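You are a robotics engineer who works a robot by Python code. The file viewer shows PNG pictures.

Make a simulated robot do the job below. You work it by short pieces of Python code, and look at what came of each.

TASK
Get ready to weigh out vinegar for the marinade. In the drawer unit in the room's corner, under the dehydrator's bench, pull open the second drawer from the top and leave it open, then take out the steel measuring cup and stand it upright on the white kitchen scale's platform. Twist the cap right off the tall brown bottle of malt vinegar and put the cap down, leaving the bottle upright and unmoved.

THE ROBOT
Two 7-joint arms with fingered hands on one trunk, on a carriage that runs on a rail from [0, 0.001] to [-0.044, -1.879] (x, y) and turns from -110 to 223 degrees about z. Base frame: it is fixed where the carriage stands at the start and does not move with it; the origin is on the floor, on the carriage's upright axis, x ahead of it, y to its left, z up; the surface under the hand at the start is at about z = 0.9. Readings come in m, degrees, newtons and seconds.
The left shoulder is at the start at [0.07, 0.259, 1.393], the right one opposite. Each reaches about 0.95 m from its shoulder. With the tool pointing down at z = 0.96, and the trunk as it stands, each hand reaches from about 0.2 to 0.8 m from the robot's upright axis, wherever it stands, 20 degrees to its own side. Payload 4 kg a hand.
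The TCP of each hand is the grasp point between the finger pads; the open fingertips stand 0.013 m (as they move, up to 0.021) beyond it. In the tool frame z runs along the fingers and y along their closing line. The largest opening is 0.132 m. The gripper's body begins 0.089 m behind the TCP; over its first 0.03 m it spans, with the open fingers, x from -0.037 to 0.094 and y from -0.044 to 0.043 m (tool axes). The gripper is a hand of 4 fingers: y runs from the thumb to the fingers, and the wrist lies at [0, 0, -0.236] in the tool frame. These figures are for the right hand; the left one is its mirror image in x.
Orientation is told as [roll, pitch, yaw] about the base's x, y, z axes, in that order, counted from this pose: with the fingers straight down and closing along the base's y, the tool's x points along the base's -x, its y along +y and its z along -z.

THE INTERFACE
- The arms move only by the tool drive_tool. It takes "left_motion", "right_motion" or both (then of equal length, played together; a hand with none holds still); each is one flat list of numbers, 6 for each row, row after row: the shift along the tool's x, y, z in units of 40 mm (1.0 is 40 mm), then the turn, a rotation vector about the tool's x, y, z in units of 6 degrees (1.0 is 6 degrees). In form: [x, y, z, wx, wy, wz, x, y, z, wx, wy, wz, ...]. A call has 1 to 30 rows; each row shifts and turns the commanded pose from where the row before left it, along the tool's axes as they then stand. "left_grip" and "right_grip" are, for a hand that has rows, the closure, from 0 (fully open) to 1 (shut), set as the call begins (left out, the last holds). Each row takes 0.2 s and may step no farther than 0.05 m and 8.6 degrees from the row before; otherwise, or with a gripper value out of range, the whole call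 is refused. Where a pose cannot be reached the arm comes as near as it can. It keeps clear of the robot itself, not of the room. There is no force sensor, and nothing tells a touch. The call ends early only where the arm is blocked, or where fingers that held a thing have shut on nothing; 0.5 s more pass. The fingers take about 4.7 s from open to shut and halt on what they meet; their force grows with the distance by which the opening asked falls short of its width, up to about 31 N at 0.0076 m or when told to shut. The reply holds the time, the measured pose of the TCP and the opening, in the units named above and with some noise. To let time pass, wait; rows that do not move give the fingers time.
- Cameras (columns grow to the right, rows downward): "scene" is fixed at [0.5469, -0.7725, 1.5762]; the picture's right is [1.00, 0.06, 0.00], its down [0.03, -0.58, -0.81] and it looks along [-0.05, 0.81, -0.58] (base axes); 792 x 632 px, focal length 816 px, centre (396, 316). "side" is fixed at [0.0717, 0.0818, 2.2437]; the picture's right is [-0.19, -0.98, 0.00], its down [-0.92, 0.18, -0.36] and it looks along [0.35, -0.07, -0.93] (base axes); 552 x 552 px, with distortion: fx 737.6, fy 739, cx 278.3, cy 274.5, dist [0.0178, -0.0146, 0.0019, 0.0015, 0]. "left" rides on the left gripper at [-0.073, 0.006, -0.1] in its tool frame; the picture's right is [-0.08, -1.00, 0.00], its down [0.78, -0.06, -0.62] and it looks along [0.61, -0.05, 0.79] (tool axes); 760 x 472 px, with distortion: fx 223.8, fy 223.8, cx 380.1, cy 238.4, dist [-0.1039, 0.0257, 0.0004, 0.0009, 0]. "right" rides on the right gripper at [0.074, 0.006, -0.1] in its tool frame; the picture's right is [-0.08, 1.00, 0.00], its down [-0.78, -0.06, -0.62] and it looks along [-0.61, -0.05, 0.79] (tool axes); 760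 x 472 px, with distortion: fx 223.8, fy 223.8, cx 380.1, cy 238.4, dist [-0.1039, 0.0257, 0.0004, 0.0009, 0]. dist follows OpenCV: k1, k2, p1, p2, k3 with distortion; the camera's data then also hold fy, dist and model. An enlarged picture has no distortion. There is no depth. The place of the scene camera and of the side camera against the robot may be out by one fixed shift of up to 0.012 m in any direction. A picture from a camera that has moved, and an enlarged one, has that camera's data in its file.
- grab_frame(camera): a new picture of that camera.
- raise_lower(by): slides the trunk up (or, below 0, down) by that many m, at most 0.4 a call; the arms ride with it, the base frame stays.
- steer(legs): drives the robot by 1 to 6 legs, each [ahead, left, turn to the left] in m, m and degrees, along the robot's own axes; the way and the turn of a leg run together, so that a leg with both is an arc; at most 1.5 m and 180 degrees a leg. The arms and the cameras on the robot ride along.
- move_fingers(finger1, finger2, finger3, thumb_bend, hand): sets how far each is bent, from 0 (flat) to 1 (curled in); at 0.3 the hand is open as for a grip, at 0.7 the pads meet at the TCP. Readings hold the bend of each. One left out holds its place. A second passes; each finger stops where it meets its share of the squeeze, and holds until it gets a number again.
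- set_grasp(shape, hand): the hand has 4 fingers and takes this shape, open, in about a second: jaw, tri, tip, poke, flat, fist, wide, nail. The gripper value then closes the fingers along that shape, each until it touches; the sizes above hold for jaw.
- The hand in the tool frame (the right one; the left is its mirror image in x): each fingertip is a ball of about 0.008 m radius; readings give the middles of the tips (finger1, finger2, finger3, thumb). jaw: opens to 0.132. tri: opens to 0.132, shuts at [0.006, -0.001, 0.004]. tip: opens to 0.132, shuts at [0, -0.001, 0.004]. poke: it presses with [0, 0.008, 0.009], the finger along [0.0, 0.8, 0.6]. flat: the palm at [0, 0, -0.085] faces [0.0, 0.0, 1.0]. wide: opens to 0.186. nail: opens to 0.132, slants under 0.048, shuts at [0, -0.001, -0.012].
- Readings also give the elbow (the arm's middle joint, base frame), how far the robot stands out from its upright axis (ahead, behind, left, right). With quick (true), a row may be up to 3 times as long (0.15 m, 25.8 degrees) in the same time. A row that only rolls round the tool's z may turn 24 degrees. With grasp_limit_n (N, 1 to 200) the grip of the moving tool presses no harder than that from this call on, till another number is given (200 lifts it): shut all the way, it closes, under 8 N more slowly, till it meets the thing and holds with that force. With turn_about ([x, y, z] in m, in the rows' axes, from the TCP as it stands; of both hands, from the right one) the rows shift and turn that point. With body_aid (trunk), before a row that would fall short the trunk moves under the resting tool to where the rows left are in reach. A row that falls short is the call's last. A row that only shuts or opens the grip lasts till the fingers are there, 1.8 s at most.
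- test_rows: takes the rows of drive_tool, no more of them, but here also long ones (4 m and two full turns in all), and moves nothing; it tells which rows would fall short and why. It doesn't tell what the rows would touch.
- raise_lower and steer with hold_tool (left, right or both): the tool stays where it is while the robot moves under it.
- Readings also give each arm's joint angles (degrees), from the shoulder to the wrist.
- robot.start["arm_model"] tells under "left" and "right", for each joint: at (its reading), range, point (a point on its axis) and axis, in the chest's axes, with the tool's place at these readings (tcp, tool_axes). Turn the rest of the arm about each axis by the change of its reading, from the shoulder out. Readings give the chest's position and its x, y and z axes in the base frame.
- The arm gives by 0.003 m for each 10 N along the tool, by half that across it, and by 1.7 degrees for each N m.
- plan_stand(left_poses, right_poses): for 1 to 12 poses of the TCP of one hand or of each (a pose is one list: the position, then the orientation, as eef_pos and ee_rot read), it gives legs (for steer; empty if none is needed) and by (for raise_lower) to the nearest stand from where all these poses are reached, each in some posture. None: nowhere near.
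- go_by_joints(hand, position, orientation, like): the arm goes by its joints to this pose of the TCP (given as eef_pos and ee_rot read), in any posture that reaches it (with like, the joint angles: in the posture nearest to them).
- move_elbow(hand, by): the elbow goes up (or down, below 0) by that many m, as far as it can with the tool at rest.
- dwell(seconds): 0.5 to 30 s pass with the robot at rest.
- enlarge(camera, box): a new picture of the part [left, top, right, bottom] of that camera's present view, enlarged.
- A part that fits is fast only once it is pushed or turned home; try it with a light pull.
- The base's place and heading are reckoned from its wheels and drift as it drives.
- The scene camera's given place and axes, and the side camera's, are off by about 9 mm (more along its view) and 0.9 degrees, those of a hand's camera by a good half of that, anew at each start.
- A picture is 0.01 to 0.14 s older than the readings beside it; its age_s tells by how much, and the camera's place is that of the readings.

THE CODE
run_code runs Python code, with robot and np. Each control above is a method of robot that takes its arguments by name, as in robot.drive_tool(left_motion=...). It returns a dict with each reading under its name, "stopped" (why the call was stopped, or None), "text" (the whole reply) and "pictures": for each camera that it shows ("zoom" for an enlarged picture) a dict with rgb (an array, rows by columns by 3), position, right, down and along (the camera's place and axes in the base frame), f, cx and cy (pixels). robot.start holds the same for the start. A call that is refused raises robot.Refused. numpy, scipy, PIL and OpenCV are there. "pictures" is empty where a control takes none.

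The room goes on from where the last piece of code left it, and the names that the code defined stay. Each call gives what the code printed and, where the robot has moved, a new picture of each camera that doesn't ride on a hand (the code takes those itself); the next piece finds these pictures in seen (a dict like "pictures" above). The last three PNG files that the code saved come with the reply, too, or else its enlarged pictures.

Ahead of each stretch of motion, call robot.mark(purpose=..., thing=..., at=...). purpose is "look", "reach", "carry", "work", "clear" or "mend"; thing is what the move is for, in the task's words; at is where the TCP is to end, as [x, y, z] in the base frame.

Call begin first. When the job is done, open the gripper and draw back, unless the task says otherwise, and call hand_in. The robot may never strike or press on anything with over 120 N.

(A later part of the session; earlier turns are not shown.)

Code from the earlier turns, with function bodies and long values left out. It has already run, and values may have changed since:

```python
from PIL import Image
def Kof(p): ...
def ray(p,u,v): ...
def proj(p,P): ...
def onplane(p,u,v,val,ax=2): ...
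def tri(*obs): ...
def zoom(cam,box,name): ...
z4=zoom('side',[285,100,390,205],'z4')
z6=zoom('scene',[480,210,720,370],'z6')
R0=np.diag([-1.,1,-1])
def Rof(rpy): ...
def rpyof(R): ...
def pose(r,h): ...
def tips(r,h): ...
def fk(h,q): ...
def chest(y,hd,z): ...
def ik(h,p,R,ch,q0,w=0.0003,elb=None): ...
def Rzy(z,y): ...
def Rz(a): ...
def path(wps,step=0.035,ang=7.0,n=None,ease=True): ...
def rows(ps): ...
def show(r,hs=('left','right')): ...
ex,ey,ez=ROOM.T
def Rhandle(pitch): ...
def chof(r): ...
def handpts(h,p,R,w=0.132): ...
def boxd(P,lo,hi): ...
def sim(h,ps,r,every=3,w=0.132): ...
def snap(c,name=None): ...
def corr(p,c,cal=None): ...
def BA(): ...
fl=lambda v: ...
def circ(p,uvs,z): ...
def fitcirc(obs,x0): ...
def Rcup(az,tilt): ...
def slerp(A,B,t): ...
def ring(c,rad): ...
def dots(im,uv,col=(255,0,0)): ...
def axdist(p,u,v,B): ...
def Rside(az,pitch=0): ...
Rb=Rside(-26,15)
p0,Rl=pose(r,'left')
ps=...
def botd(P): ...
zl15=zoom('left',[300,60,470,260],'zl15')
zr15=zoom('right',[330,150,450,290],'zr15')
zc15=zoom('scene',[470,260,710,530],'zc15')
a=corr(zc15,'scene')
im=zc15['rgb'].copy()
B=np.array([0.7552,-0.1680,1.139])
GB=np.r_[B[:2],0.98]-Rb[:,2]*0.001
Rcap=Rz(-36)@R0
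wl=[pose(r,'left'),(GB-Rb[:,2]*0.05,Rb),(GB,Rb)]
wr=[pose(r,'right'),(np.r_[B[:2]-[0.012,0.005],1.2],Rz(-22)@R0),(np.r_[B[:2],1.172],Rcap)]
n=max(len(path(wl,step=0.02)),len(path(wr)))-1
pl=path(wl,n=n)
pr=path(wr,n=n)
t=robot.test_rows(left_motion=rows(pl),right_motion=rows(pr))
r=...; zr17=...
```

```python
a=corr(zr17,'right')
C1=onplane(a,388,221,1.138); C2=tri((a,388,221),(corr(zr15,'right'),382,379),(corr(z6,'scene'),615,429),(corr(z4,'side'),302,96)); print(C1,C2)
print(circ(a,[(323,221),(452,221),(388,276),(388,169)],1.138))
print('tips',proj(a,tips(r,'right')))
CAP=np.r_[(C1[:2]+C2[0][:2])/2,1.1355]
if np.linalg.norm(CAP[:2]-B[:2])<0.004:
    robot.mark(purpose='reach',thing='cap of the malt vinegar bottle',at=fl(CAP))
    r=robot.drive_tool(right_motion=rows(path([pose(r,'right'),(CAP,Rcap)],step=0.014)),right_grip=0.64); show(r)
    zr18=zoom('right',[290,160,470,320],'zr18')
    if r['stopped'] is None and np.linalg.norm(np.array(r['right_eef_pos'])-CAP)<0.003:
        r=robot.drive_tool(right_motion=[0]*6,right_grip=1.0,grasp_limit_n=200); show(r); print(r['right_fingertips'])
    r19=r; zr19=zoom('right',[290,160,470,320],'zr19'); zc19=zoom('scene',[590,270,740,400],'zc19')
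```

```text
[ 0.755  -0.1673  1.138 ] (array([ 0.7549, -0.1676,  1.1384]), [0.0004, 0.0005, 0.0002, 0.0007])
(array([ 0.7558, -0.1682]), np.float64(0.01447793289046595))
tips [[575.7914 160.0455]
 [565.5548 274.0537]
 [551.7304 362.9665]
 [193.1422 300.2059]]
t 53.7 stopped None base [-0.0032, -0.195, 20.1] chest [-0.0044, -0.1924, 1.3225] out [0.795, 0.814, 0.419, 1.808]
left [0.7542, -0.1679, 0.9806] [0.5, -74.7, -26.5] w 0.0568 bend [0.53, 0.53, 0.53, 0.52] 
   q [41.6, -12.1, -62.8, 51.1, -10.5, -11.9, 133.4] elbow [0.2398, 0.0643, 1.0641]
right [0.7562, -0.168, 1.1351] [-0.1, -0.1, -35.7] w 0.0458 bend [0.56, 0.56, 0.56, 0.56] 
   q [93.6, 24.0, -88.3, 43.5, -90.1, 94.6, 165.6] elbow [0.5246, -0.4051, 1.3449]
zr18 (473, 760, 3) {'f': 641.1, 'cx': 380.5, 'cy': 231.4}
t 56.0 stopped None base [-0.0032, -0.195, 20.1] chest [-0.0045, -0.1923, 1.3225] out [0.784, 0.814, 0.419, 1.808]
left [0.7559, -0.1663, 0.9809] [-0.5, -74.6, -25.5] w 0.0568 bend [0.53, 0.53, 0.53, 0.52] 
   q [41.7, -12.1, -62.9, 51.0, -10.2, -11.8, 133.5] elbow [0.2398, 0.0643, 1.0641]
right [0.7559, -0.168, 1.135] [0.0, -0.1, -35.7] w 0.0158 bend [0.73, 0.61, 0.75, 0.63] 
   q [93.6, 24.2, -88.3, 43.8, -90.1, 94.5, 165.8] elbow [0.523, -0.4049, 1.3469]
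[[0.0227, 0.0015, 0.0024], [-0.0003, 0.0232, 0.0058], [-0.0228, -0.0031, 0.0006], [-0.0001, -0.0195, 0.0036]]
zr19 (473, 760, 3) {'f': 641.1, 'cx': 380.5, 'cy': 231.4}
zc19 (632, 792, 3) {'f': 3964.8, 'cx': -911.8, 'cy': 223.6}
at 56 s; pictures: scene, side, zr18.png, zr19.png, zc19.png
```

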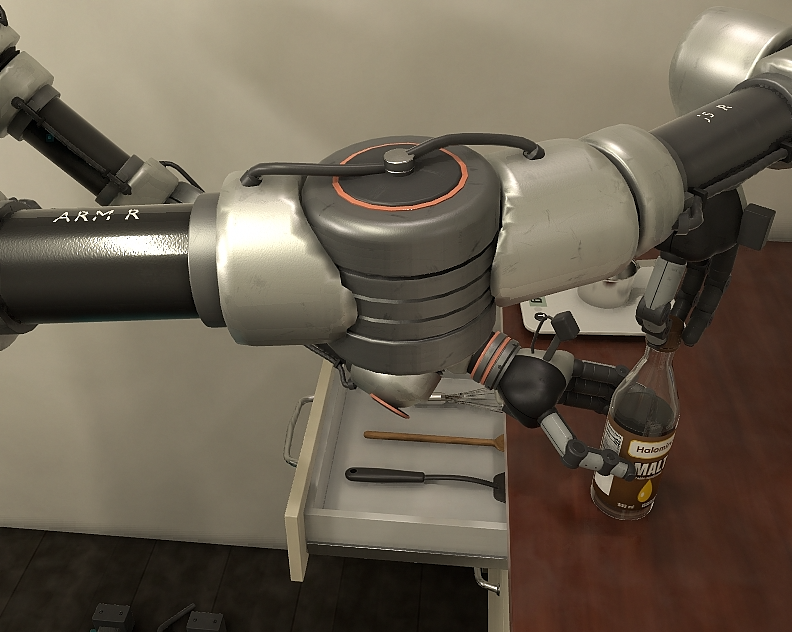

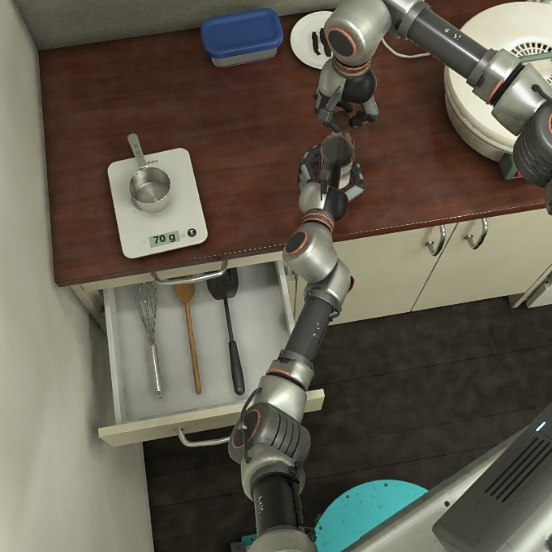

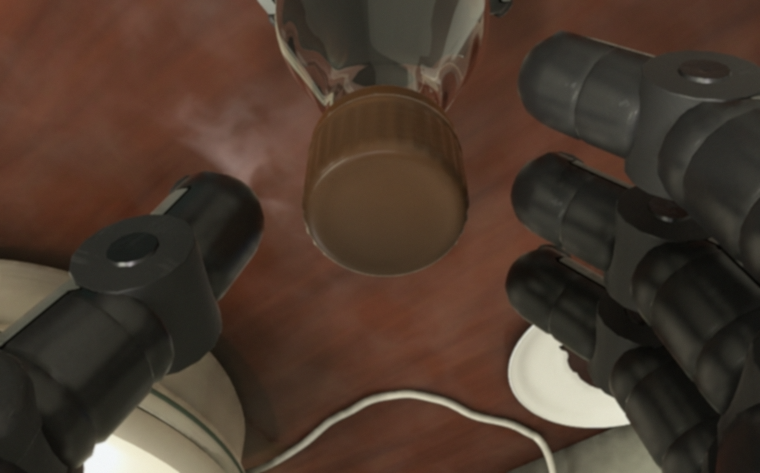

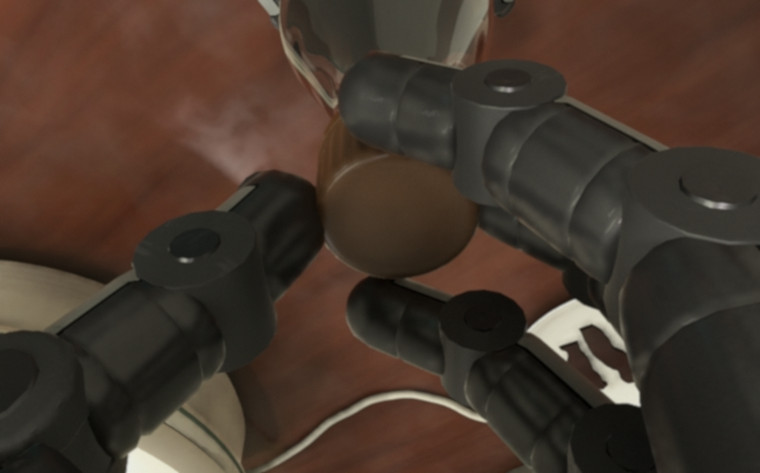

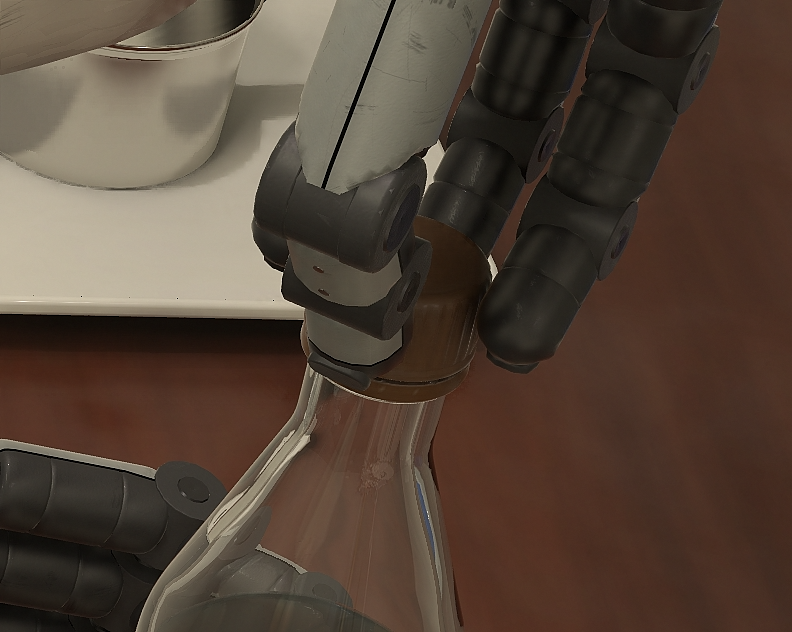

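```python
cap_t=np.array([0,0.002,0.])
def twist(r,a_tot,z_end,axis,step=8.0):
    p0,Rr=pose(r,'right'); c0=p0+Rr@cap_t; n=int(np.ceil(abs(a_tot)/step)); y0=rpyof(Rr)[2]; out=[(p0,Rr)]
    for i in range(1,n+1):
        R=Rz(y0+a_tot*i/n)@R0; k=min(1,i/3); c=np.r_[c0[:2]*(1-k)+axis*k,c0[2]+(z_end-c0[2])*i/n]
        out.append((c-R@cap_t,R))
    return out
AX=np.array([0.7555,-0.1674])
zb19=zoom('scene',[540,290,740,540],'zb19')
ps=twist(r,80,1.1358,AX)
robot.mark(purpose='work',thing='cap of the malt vinegar bottle: twist off',at=fl(ps[-1][0]))
r=robot.drive_tool(right_motion=rows(ps)); show(r); print(r['right_fingertips'])
zr20=zoom('right',[290,160,470,320],'zr20'); zc20=zoom('scene',[590,270,740,400],'zc20'); zb20=zoom('scene',[540,290,740,540],'zb20')
```

```text
zb19 (632, 792, 3) {'f': 2061.7, 'cx': -209.1, 'cy': 65.7}
t 58.5 stopped None base [-0.0032, -0.195, 20.1] chest [-0.0045, -0.1921, 1.3225] out [0.786, 0.814, 0.419, 1.808]
left [0.7543, -0.1658, 0.9815] [0.3, -74.7, -26.2] w 0.0568 bend [0.53, 0.53, 0.53, 0.52] 
   q [41.4, -12.0, -62.7, 51.4, -10.7, -12.0, 133.4] elbow [0.2368, 0.0646, 1.0623]
right [0.7579, -0.1685, 1.138] [0.1, 0.1, 44.1] w 0.0125 bend [0.74, 0.59, 0.77, 0.64] 
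   q [93.6, 23.8, -87.9, 42.8, -90.2, 94.9, 85.2] elbow [0.5245, -0.4063, 1.3494]
[[0.0231, -0.0015, 0.0033], [-0.0001, 0.0253, 0.0057], [-0.0232, -0.0056, -0.0002], [0.0003, -0.0166, 0.0021]]
zr20 (473, 760, 3) {'f': 641.1, 'cx': 380.5, 'cy': 231.4}
zc20 (632, 792, 3) {'f': 3964.8, 'cx': -911.8, 'cy': 223.6}
zb20 (632, 792, 3) {'f': 2061.7, 'cx': -209.1, 'cy': 65.7}
at 59 s; pictures: scene, side, zr20.png, zc20.png, zb20.png
```

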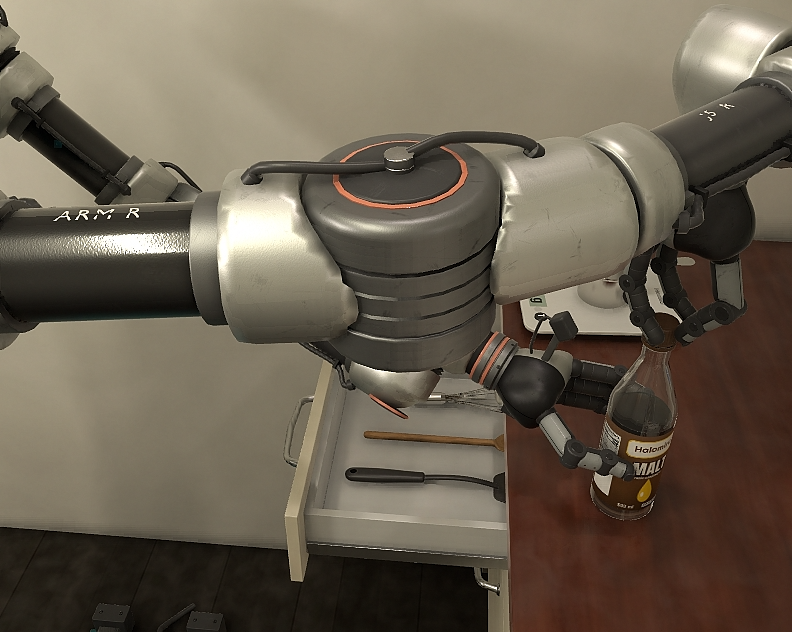

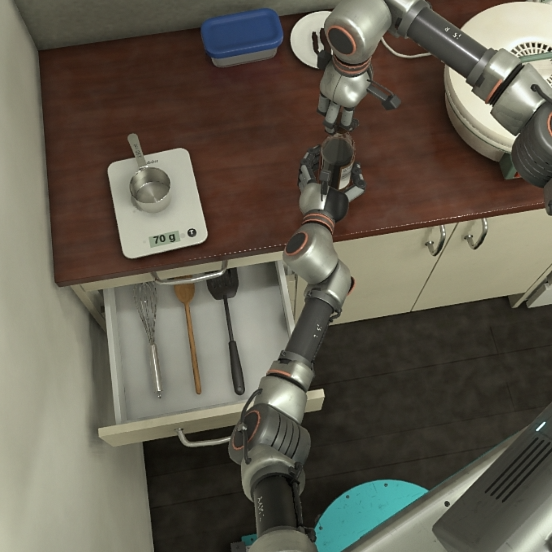

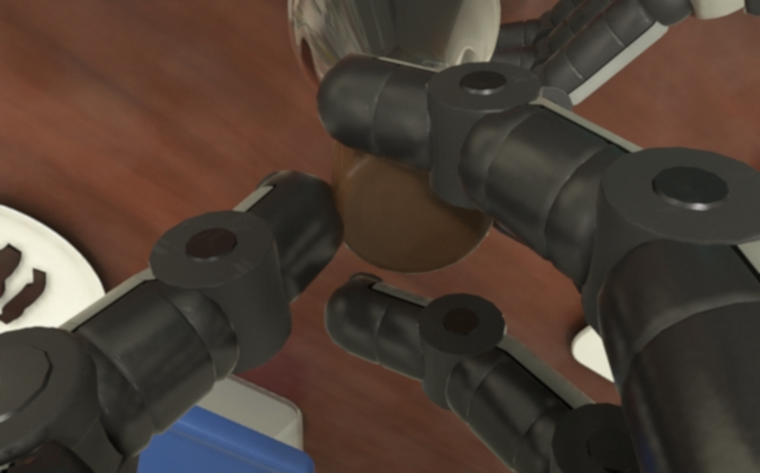

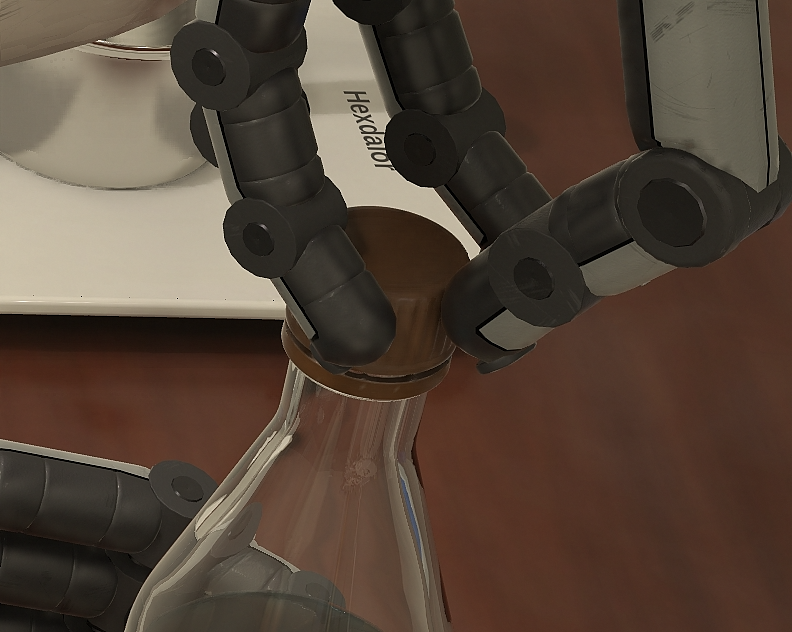

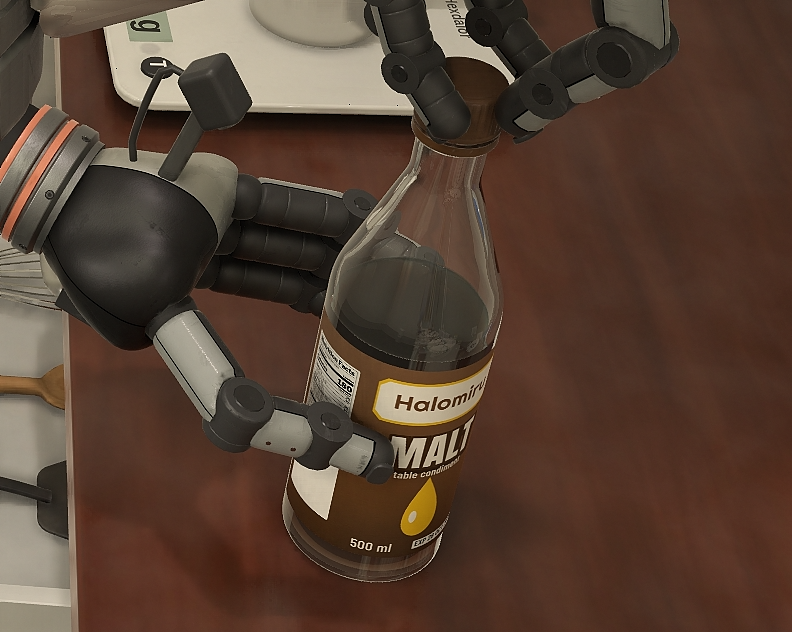

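```python
cap_t=np.array([0.0005,0.005,0.])
ps=twist(r,120,1.1382,AX)
r=robot.drive_tool(right_motion=rows(ps)); show(r); print(r['right_fingertips'])
zr21=zoom('right',[290,160,470,320],'zr21'); zc21=zoom('scene',[590,270,740,400],'zc21'); zb21=zoom('scene',[540,290,740,540],'zb21')
```

```text
t 62.0 stopped None base [-0.0032, -0.195, 20.1] chest [-0.0046, -0.1923, 1.3225] out [0.806, 0.814, 0.419, 1.808]
left [0.7539, -0.1676, 0.9809] [0.6, -74.7, -26.6] w 0.0572 bend [0.53, 0.53, 0.53, 0.52] 
   q [41.5, -12.2, -62.7, 51.1, -10.7, -12.0, 133.3] elbow [0.2392, 0.0648, 1.0656]
right [0.7549, -0.1632, 1.1384] [0.3, 0.2, 164.0] w 0.011 bend [0.74, 0.59, 0.77, 0.64] 
   q [93.6, 23.1, -87.8, 42.7, -90.6, 95.1, -34.0] elbow [0.5255, -0.4007, 1.3466]
[[0.0228, -0.0012, 0.0046], [-0.0003, 0.0249, 0.0058], [-0.0227, -0.0077, 0.0001], [-0.0003, -0.0174, 0.0035]]
zr21 (473, 760, 3) {'f': 641.1, 'cx': 380.5, 'cy': 231.4}
zc21 (632, 792, 3) {'f': 3964.8, 'cx': -911.8, 'cy': 223.6}
zb21 (632, 792, 3) {'f': 2061.7, 'cx': -209.1, 'cy': 65.7}
at 62 s; pictures: scene, side, zr21.png, zc21.png, zb21.png
```

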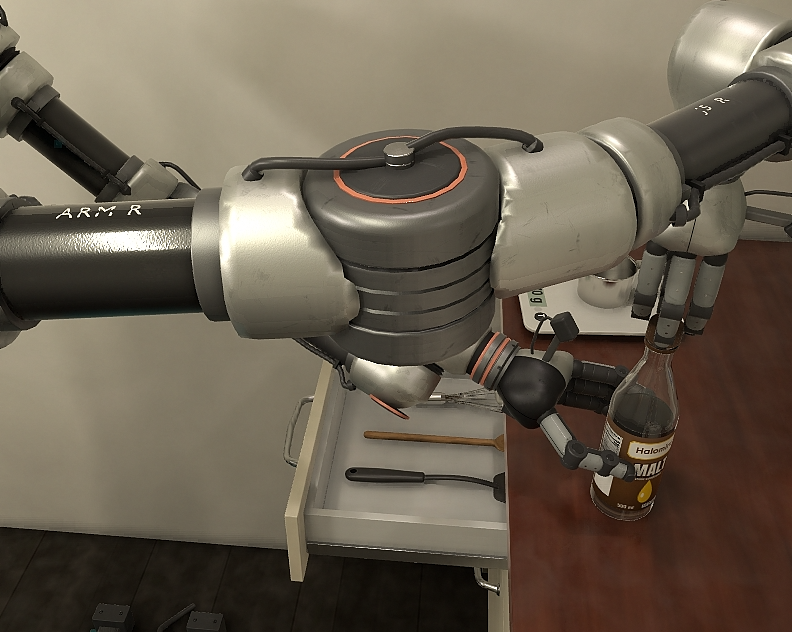

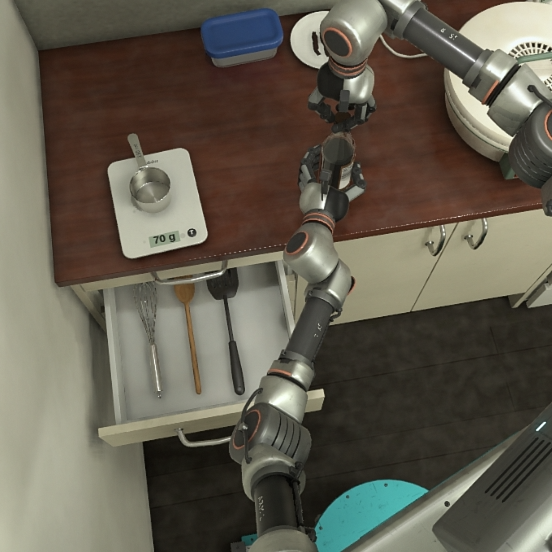

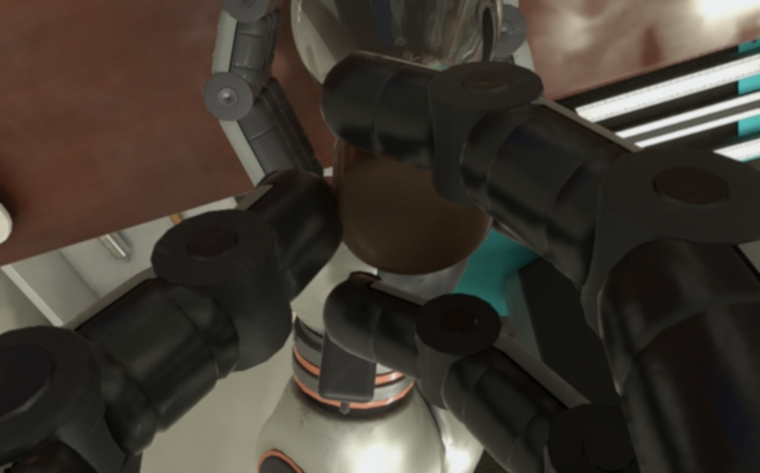

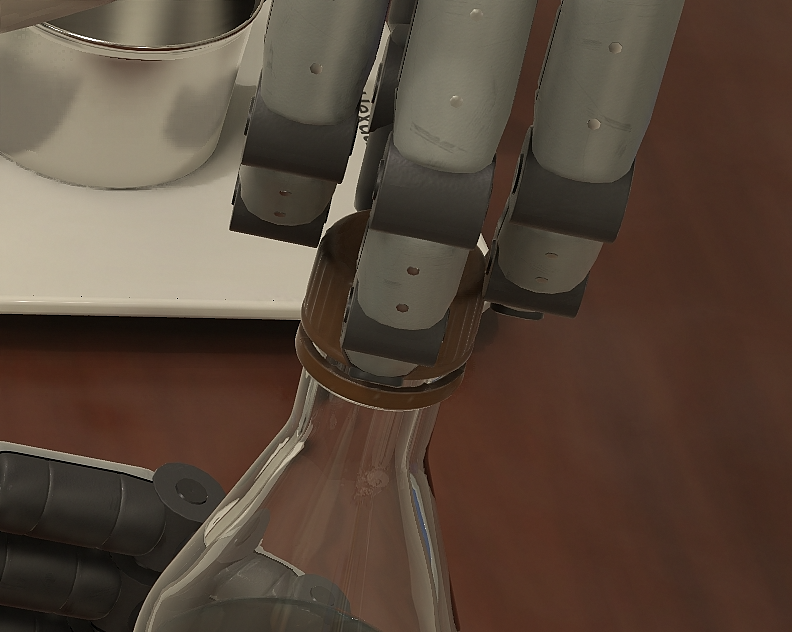

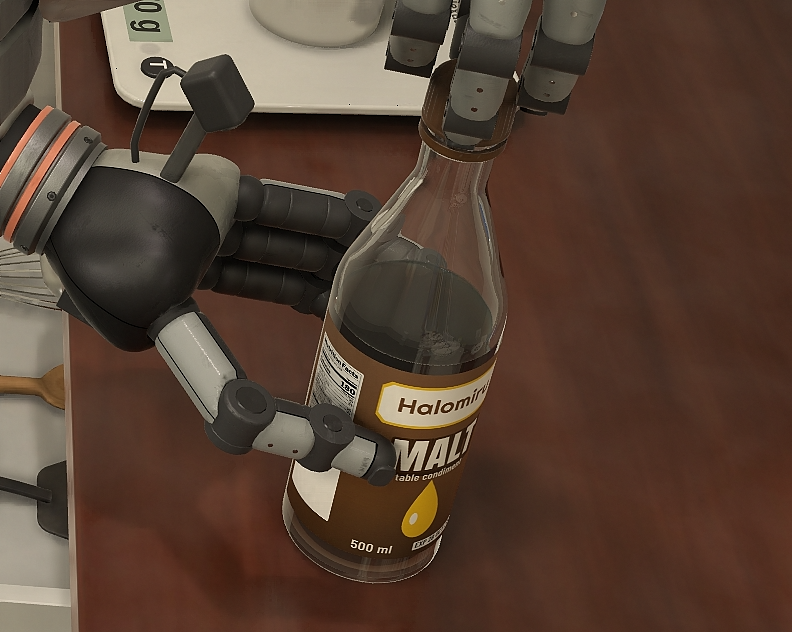

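```python
ps=twist(r,132,1.1397,AX)
t=robot.test_rows(right_motion=rows(ps)); print(t['text'][:100])
if 'every row' in t['text']:
    r=robot.drive_tool(right_motion=rows(ps)); show(r); print(r['right_fingertips'])
    zc22=zoom('scene',[590,270,740,400],'zc22'); r22=r
    p0,Rr=pose(r,'right')
    r=robot.drive_tool(right_motion=rows([(p0,Rr),(p0+ez*0.002,Rr),(p0+ez*0.004,Rr)])); show(r); print(r['right_fingertips'])
    zc23=zoom('scene',[590,270,740,400],'zc23'); zb23=zoom('scene',[540,290,740,540],'zb23')
```

```text
every row is in reach
right fingertips at the last pose, as now bent (base frame): [[0.741, -0.15, 1
t 65.9 stopped None base [-0.0032, -0.195, 20.1] chest [-0.0049, -0.1922, 1.3225] out [0.782, 0.814, 0.419, 1.808]
left [0.7535, -0.1673, 0.982] [-0.3, -74.6, -25.8] w 0.0572 bend [0.53, 0.53, 0.53, 0.52] 
   q [41.7, -12.0, -63.0, 51.2, -10.1, -12.0, 133.5] elbow [0.2391, 0.0622, 1.0659]
right [0.7518, -0.171, 1.1399] [-0.1, 0.5, -63.9] w 0.0092 bend [0.74, 0.59, 0.79, 0.65] 
   q [93.4, 25.0, -87.1, 45.1, -90.4, 95.2, -165.5] elbow [0.5241, -0.4119, 1.3478]
[[0.0232, -0.002, 0.0049], [0.0002, 0.0264, 0.0055], [-0.0227, -0.0113, -0.0015], [-0.0001, -0.016, 0.001]]
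zc22 (632, 792, 3) {'f': 3964.8, 'cx': -911.8, 'cy': 223.6}
t 66.8 stopped None base [-0.0032, -0.195, 20.1] chest [-0.0048, -0.1923, 1.3225] out [0.782, 0.814, 0.419, 1.808]
left [0.7534, -0.1674, 0.9819] [0.0, -74.6, -26.2] w 0.0572 bend [0.53, 0.53, 0.53, 0.52] 
   q [41.6, -12.0, -63.0, 51.3, -10.3, -12.0, 133.5] elbow [0.2391, 0.0622, 1.0659]
right [0.7515, -0.1703, 1.142] [-0.1, 0.5, -64.0] w 0.01 bend [0.73, 0.59, 0.78, 0.65] 
   q [93.7, 25.0, -87.1, 45.2, -90.3, 95.5, -165.3] elbow [0.5258, -0.4134, 1.3492]
[[0.0232, -0.0008, 0.0054], [0.0002, 0.0264, 0.0055], [-0.0228, -0.0087, -0.0008], [-0.0001, -0.016, 0.001]]
zc23 (632, 792, 3) {'f': 3964.8, 'cx': -911.8, 'cy': 223.6}
zb23 (632, 792, 3) {'f': 2061.7, 'cx': -209.1, 'cy': 65.7}
at 67 s; pictures: scene, side, zc22.png, zc23.png, zb23.png
```

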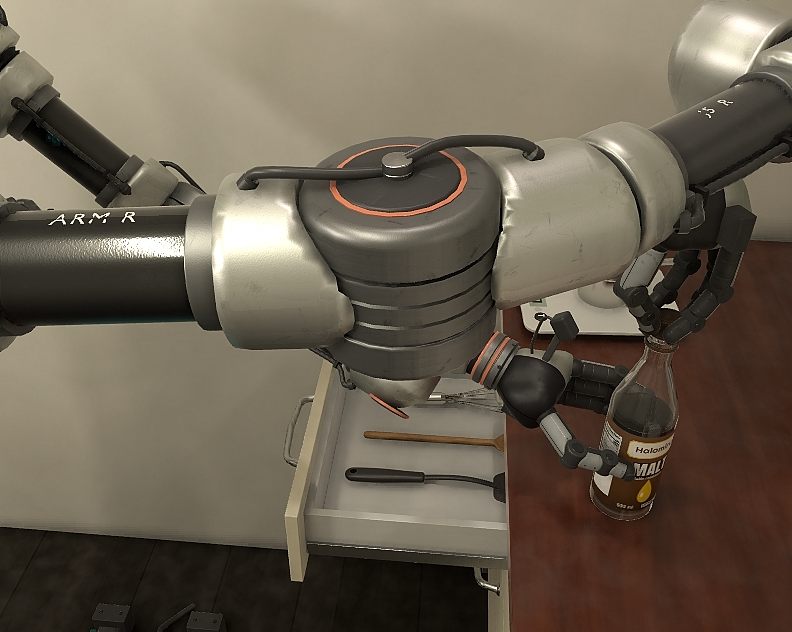

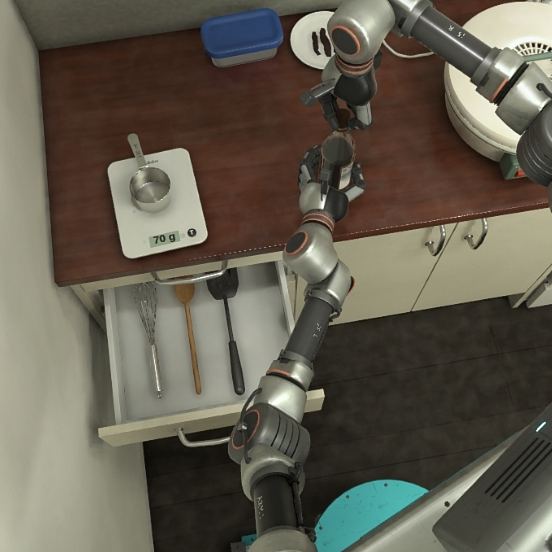

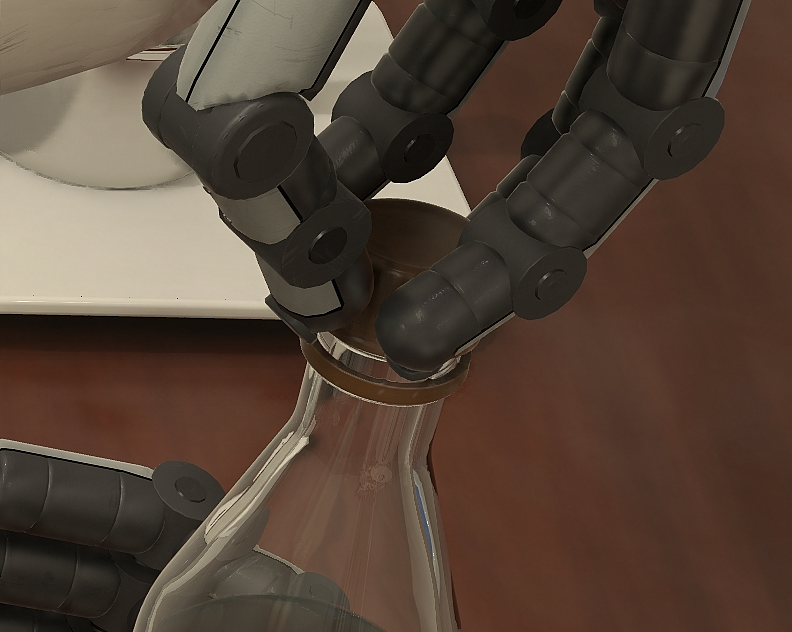

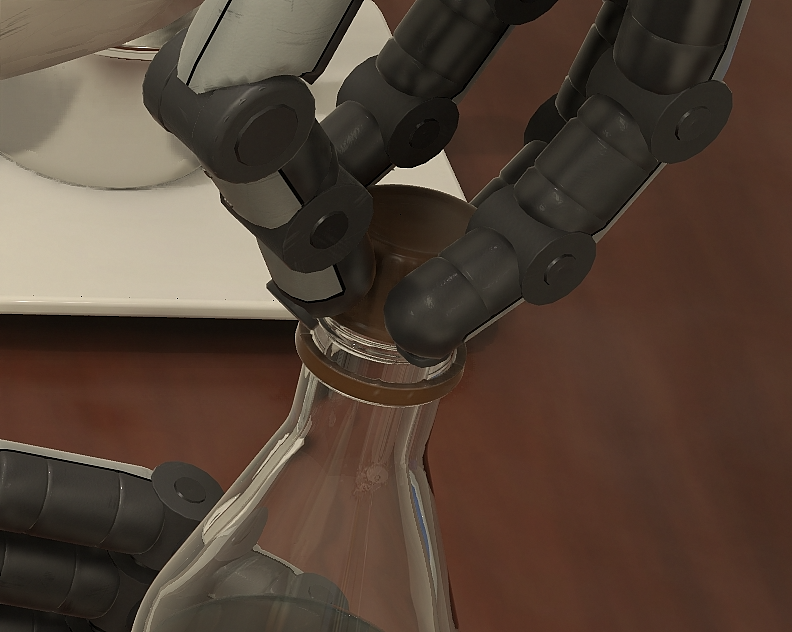

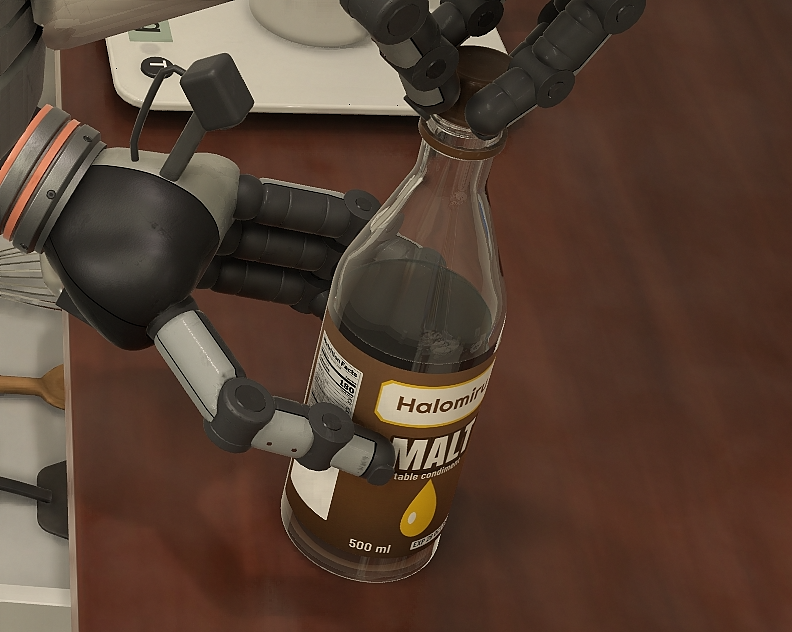

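```python
PUT=np.array([0.725,-0.33,0.9165])
robot.mark(purpose='carry',thing='cap of the malt vinegar bottle',at=fl(PUT))
p0,Rr=pose(r,'right')
r=robot.drive_tool(right_motion=rows(path([(p0,Rr),(p0+ez*0.033,Rr)],step=0.011))); show(r); print(r['right_fingertips'])
r24=r; zr24=zoom('right',[290,160,470,320],'zr24'); zc24=zoom('scene',[590,250,740,380],'zc24'); zs24=zoom('side',[290,70,390,170],'zs24')
```

```text
t 68.3 stopped None base [-0.0032, -0.1949, 20.1] chest [-0.0047, -0.1923, 1.3225] out [0.782, 0.814, 0.419, 1.808]
left [0.7533, -0.1676, 0.9818] [0.6, -74.7, -26.4] w 0.0572 bend [0.53, 0.53, 0.53, 0.52] 
   q [41.6, -12.1, -62.9, 51.2, -10.4, -12.0, 133.4] elbow [0.2391, 0.0622, 1.0659]
right [0.7508, -0.1705, 1.1757] [-0.1, 0.5, -64.0] w 0.0099 bend [0.73, 0.59, 0.77, 0.65] 
   q [96.4, 24.3, -86.6, 43.8, -89.8, 98.3, -165.8] elbow [0.5236, -0.4067, 1.3661]
[[0.0232, -0.0008, 0.0054], [0.0002, 0.0264, 0.0055], [-0.0231, -0.0078, 0.0], [0.0001, -0.0174, 0.0033]]
zr24 (473, 760, 3) {'f': 641.1, 'cx': 380.5, 'cy': 231.4}
zc24 (632, 792, 3) {'f': 3964.8, 'cx': -911.8, 'cy': 320.9}
zs24 (552, 552, 3) {'f': 4071.8, 'cx': -64.2, 'cy': 1127.4}
at 68 s; pictures: scene, side, zr24.png, zc24.png, zs24.png
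```

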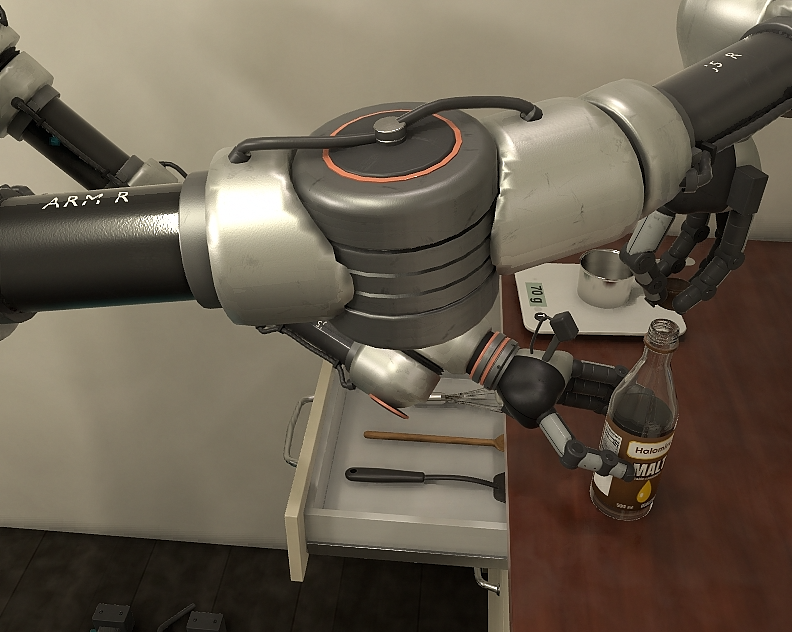

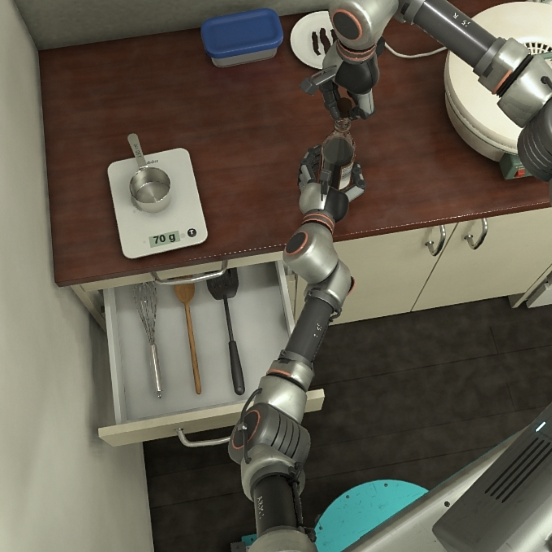

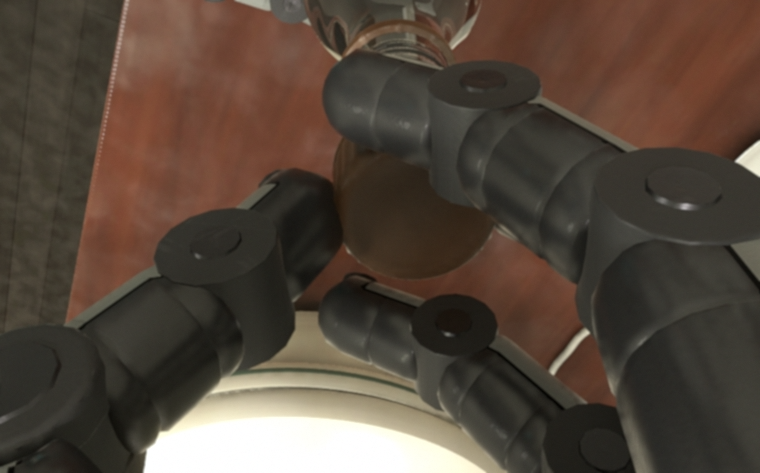

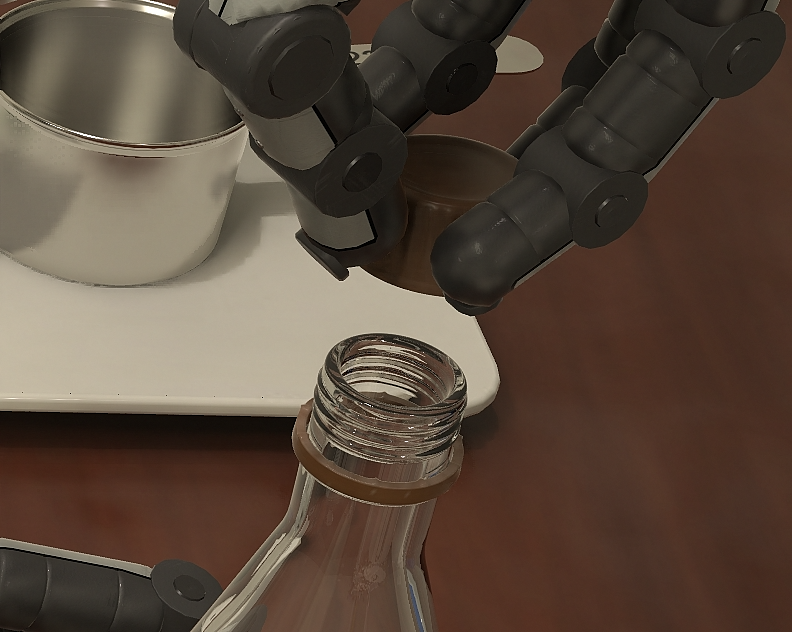

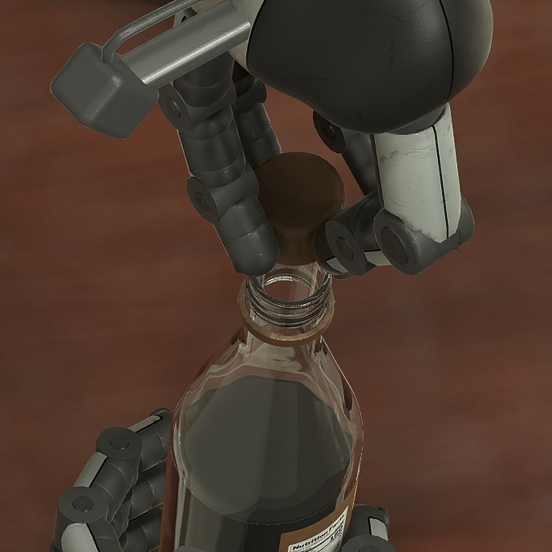

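```python
p0,Rr=pose(r,'right'); Rput=Rz(-150)@R0
pr=path([(p0,Rr),(np.array([0.738,-0.26,1.17]),Rz(-100)@R0),(np.array([0.726,-0.325,1.08]),Rz(-135)@R0),(PUT+ez*0.08,Rput),(PUT+ez*0.012,Rput)],step=0.03)
n=len(pr)-1
pl0,Rl=pose(r,'left'); pl=[(pl0,Rl)]*7+path([(pl0,Rl),(pl0-Rl[:,2]*0.15,Rl)],n=n-7)
print(n,len(pl),'bottle',[round(botd(handpts('right',p,R,0.035)),3) for p,R in pr])
print('hands',min(np.linalg.norm(handpts('right',*a,0.035)[:,None]-handpts('left',*b,0.1)[None],axis=2).min() for a,b in zip(pr,pl)))
t=robot.test_rows(left_motion=rows(pl),right_motion=rows(pr)); print(t['text'][:100])
if 'every row' in t['text'] and 'short' not in t['text']:
    robot.mark(purpose='carry',thing='cap of the malt vinegar bottle',at=fl(PUT))
    r=robot.drive_tool(left_motion=rows(pl),right_motion=rows(pr),left_grip=0.2); show(r); print(r['right_fingertips'])
    r25=r; right25=snap('right','right25'); zs25=zoom('side',[300,90,460,250],'zs25'); zc25=zoom('scene',[520,290,790,632],'zc25'); left25=snap('left','left25')
```

```text
17 18 bottle [np.float64(0.021), np.float64(0.02), np.float64(0.019), np.float64(0.017), np.float64(0.019), np.float64(0.033), np.float64(0.05), np.float64(0.069), np.float64(0.089), np.float64(0.084), np.float64(0.075), np.float64(0.073), np.float64(0.077), np.float64(0.086), np.float64(0.083), np.float64(0.074), np.float64(0.071), np.float64(0.071)]
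hands 0.06780040490423424
every row is in reach
left fingertips at the last pose, as now bent (base frame): [[0.649, -0.076, 1
t 72.2 stopped None base [-0.0032, -0.195, 20.1] chest [-0.0048, -0.1922, 1.3225] out [0.741, 0.814, 0.419, 1.808]
left [0.6241, -0.1037, 1.0204] [0.5, -74.8, -26.4] w 0.1037 bend [0.38, 0.38, 0.38, 0.39] 
   q [33.5, 11.8, -68.1, 95.7, -9.1, -31.6, 136.0] elbow [0.1529, 0.1958, 1.0211]
right [0.7292, -0.331, 0.9288] [0.0, 0.0, -149.6] w 0.0084 bend [0.73, 0.59, 0.77, 0.65] 
   q [76.1, 45.8, -92.2, 61.6, -92.9, 74.8, -83.7] elbow [0.4919, -0.5502, 1.2531]
[[0.0232, -0.0008, 0.0054], [0.0002, 0.0264, 0.0055], [-0.0228, -0.0096, -0.0008], [-0.0005, -0.0158, 0.0033]]
zs25 (552, 552, 3) {'f': 2547.7, 'cx': -74.6, 'cy': 636.3}
zc25 (632, 792, 3) {'f': 1507.1, 'cx': 60.2, 'cy': 48.0}
at 72 s; pictures: scene, side, zs25.png, zc25.png, left25.png
```

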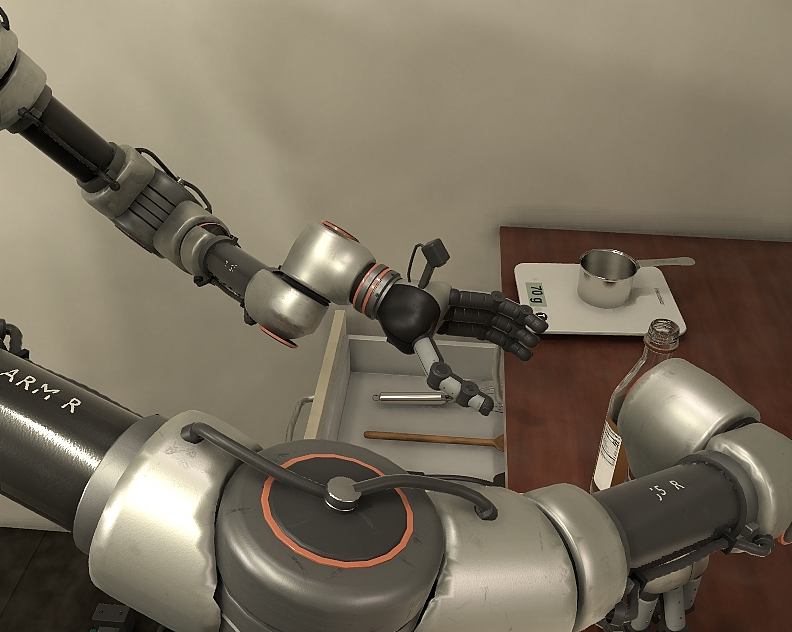

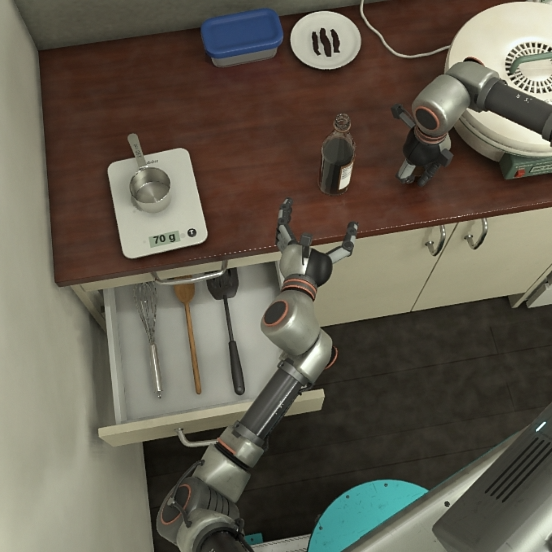

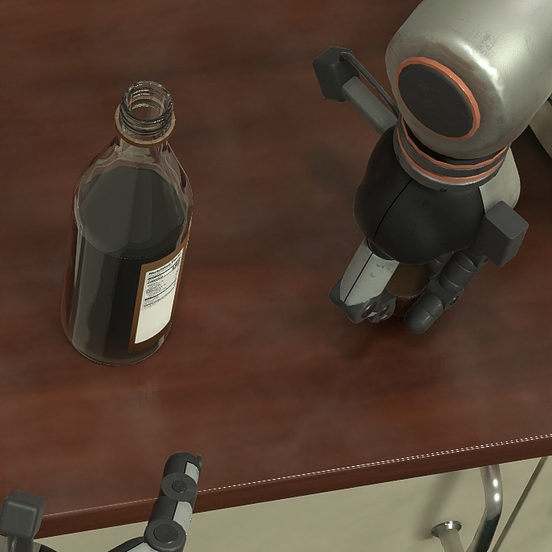

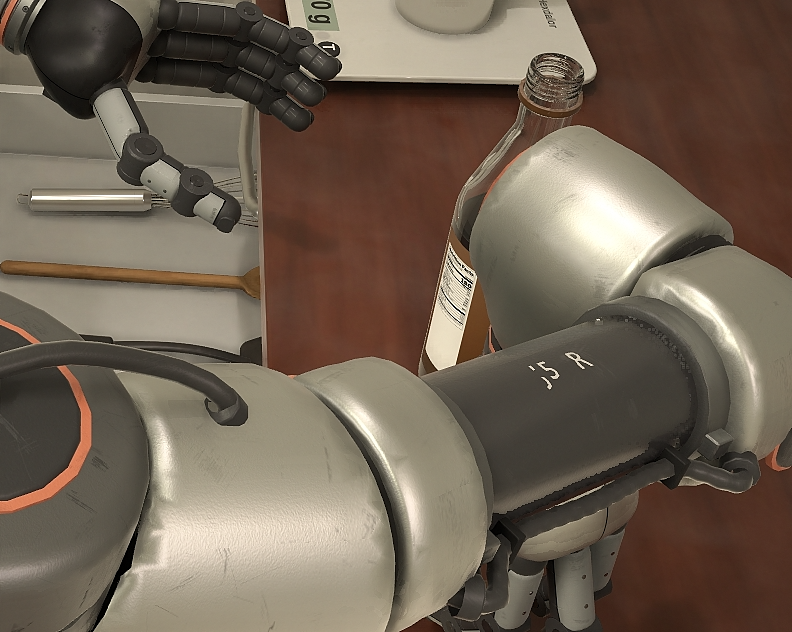

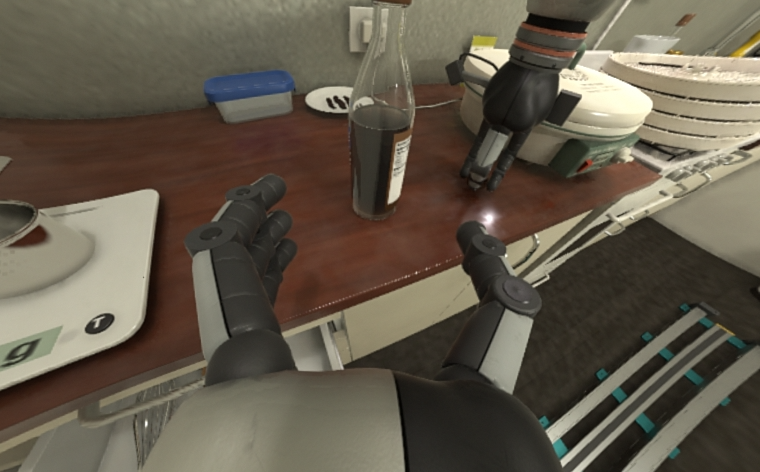

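```python
p0,Rr=pose(r,'right'); p1=np.r_[p0[:2],0.916]
robot.mark(purpose='carry',thing='cap of the malt vinegar bottle',at=fl(p1))
r=robot.drive_tool(right_motion=rows(path([(p0,Rr),(p1,Rr)],step=0.006))); show(r,['right']); print(r['right_fingertips'])
zr26=zoom('right',[290,160,470,320],'zr26')
robot.mark(purpose='clear',thing='cap of the malt vinegar bottle',at=fl(p1+[-0.08,-0.01,0.17]))
r=robot.drive_tool(right_motion=[0]*6,right_grip=0.6); show(r,['right']); print(r['right_fingertips'])
zr27=zoom('right',[290,160,470,320],'zr27'); zl27=zoom('left',[430,130,540,210],'zl27')
```

```text
t 73.5 stopped None base [-0.0032, -0.195, 20.1] chest [-0.0055, -0.1916, 1.3232] out [0.74, 0.814, 0.419, 1.808]
right [0.7271, -0.3299, 0.9177] [0.1, 0.1, -149.6] w 0.0083 bend [0.73, 0.59, 0.78, 0.65] 
   q [75.1, 45.4, -92.3, 61.0, -93.2, 73.6, -83.8] elbow [0.4926, -0.5459, 1.2495]
[[0.0232, -0.0008, 0.0054], [0.0002, 0.0264, 0.0055], [-0.0228, -0.0091, -0.0006], [-0.0005, -0.0158, 0.0033]]
zr26 (473, 760, 3) {'f': 641.1, 'cx': 380.5, 'cy': 231.4}
t 75.2 stopped None base [-0.0032, -0.195, 20.1] chest [-0.0044, -0.1914, 1.3239] out [0.74, 0.814, 0.419, 1.808]
right [0.7284, -0.33, 0.917] [0.1, 0.0, -149.6] w 0.0566 bend [0.54, 0.49, 0.54, 0.54] 
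   q [75.0, 45.3, -92.3, 60.8, -93.1, 73.6, -83.9] elbow [0.4926, -0.5459, 1.2495]
[[0.0232, 0.0355, 0.0053], [-0.0002, 0.0431, 0.0046], [-0.0227, 0.0342, 0.0056], [-0.0003, -0.0362, 0.0029]]
zr27 (473, 760, 3) {'f': 641.1, 'cx': 380.5, 'cy': 231.4}
zl27 (473, 760, 3) {'f': 1203.2, 'cx': -216.4, 'cy': 626.3}
at 76 s; pictures: scene, side, zr26.png, zr27.png, zl27.png
```

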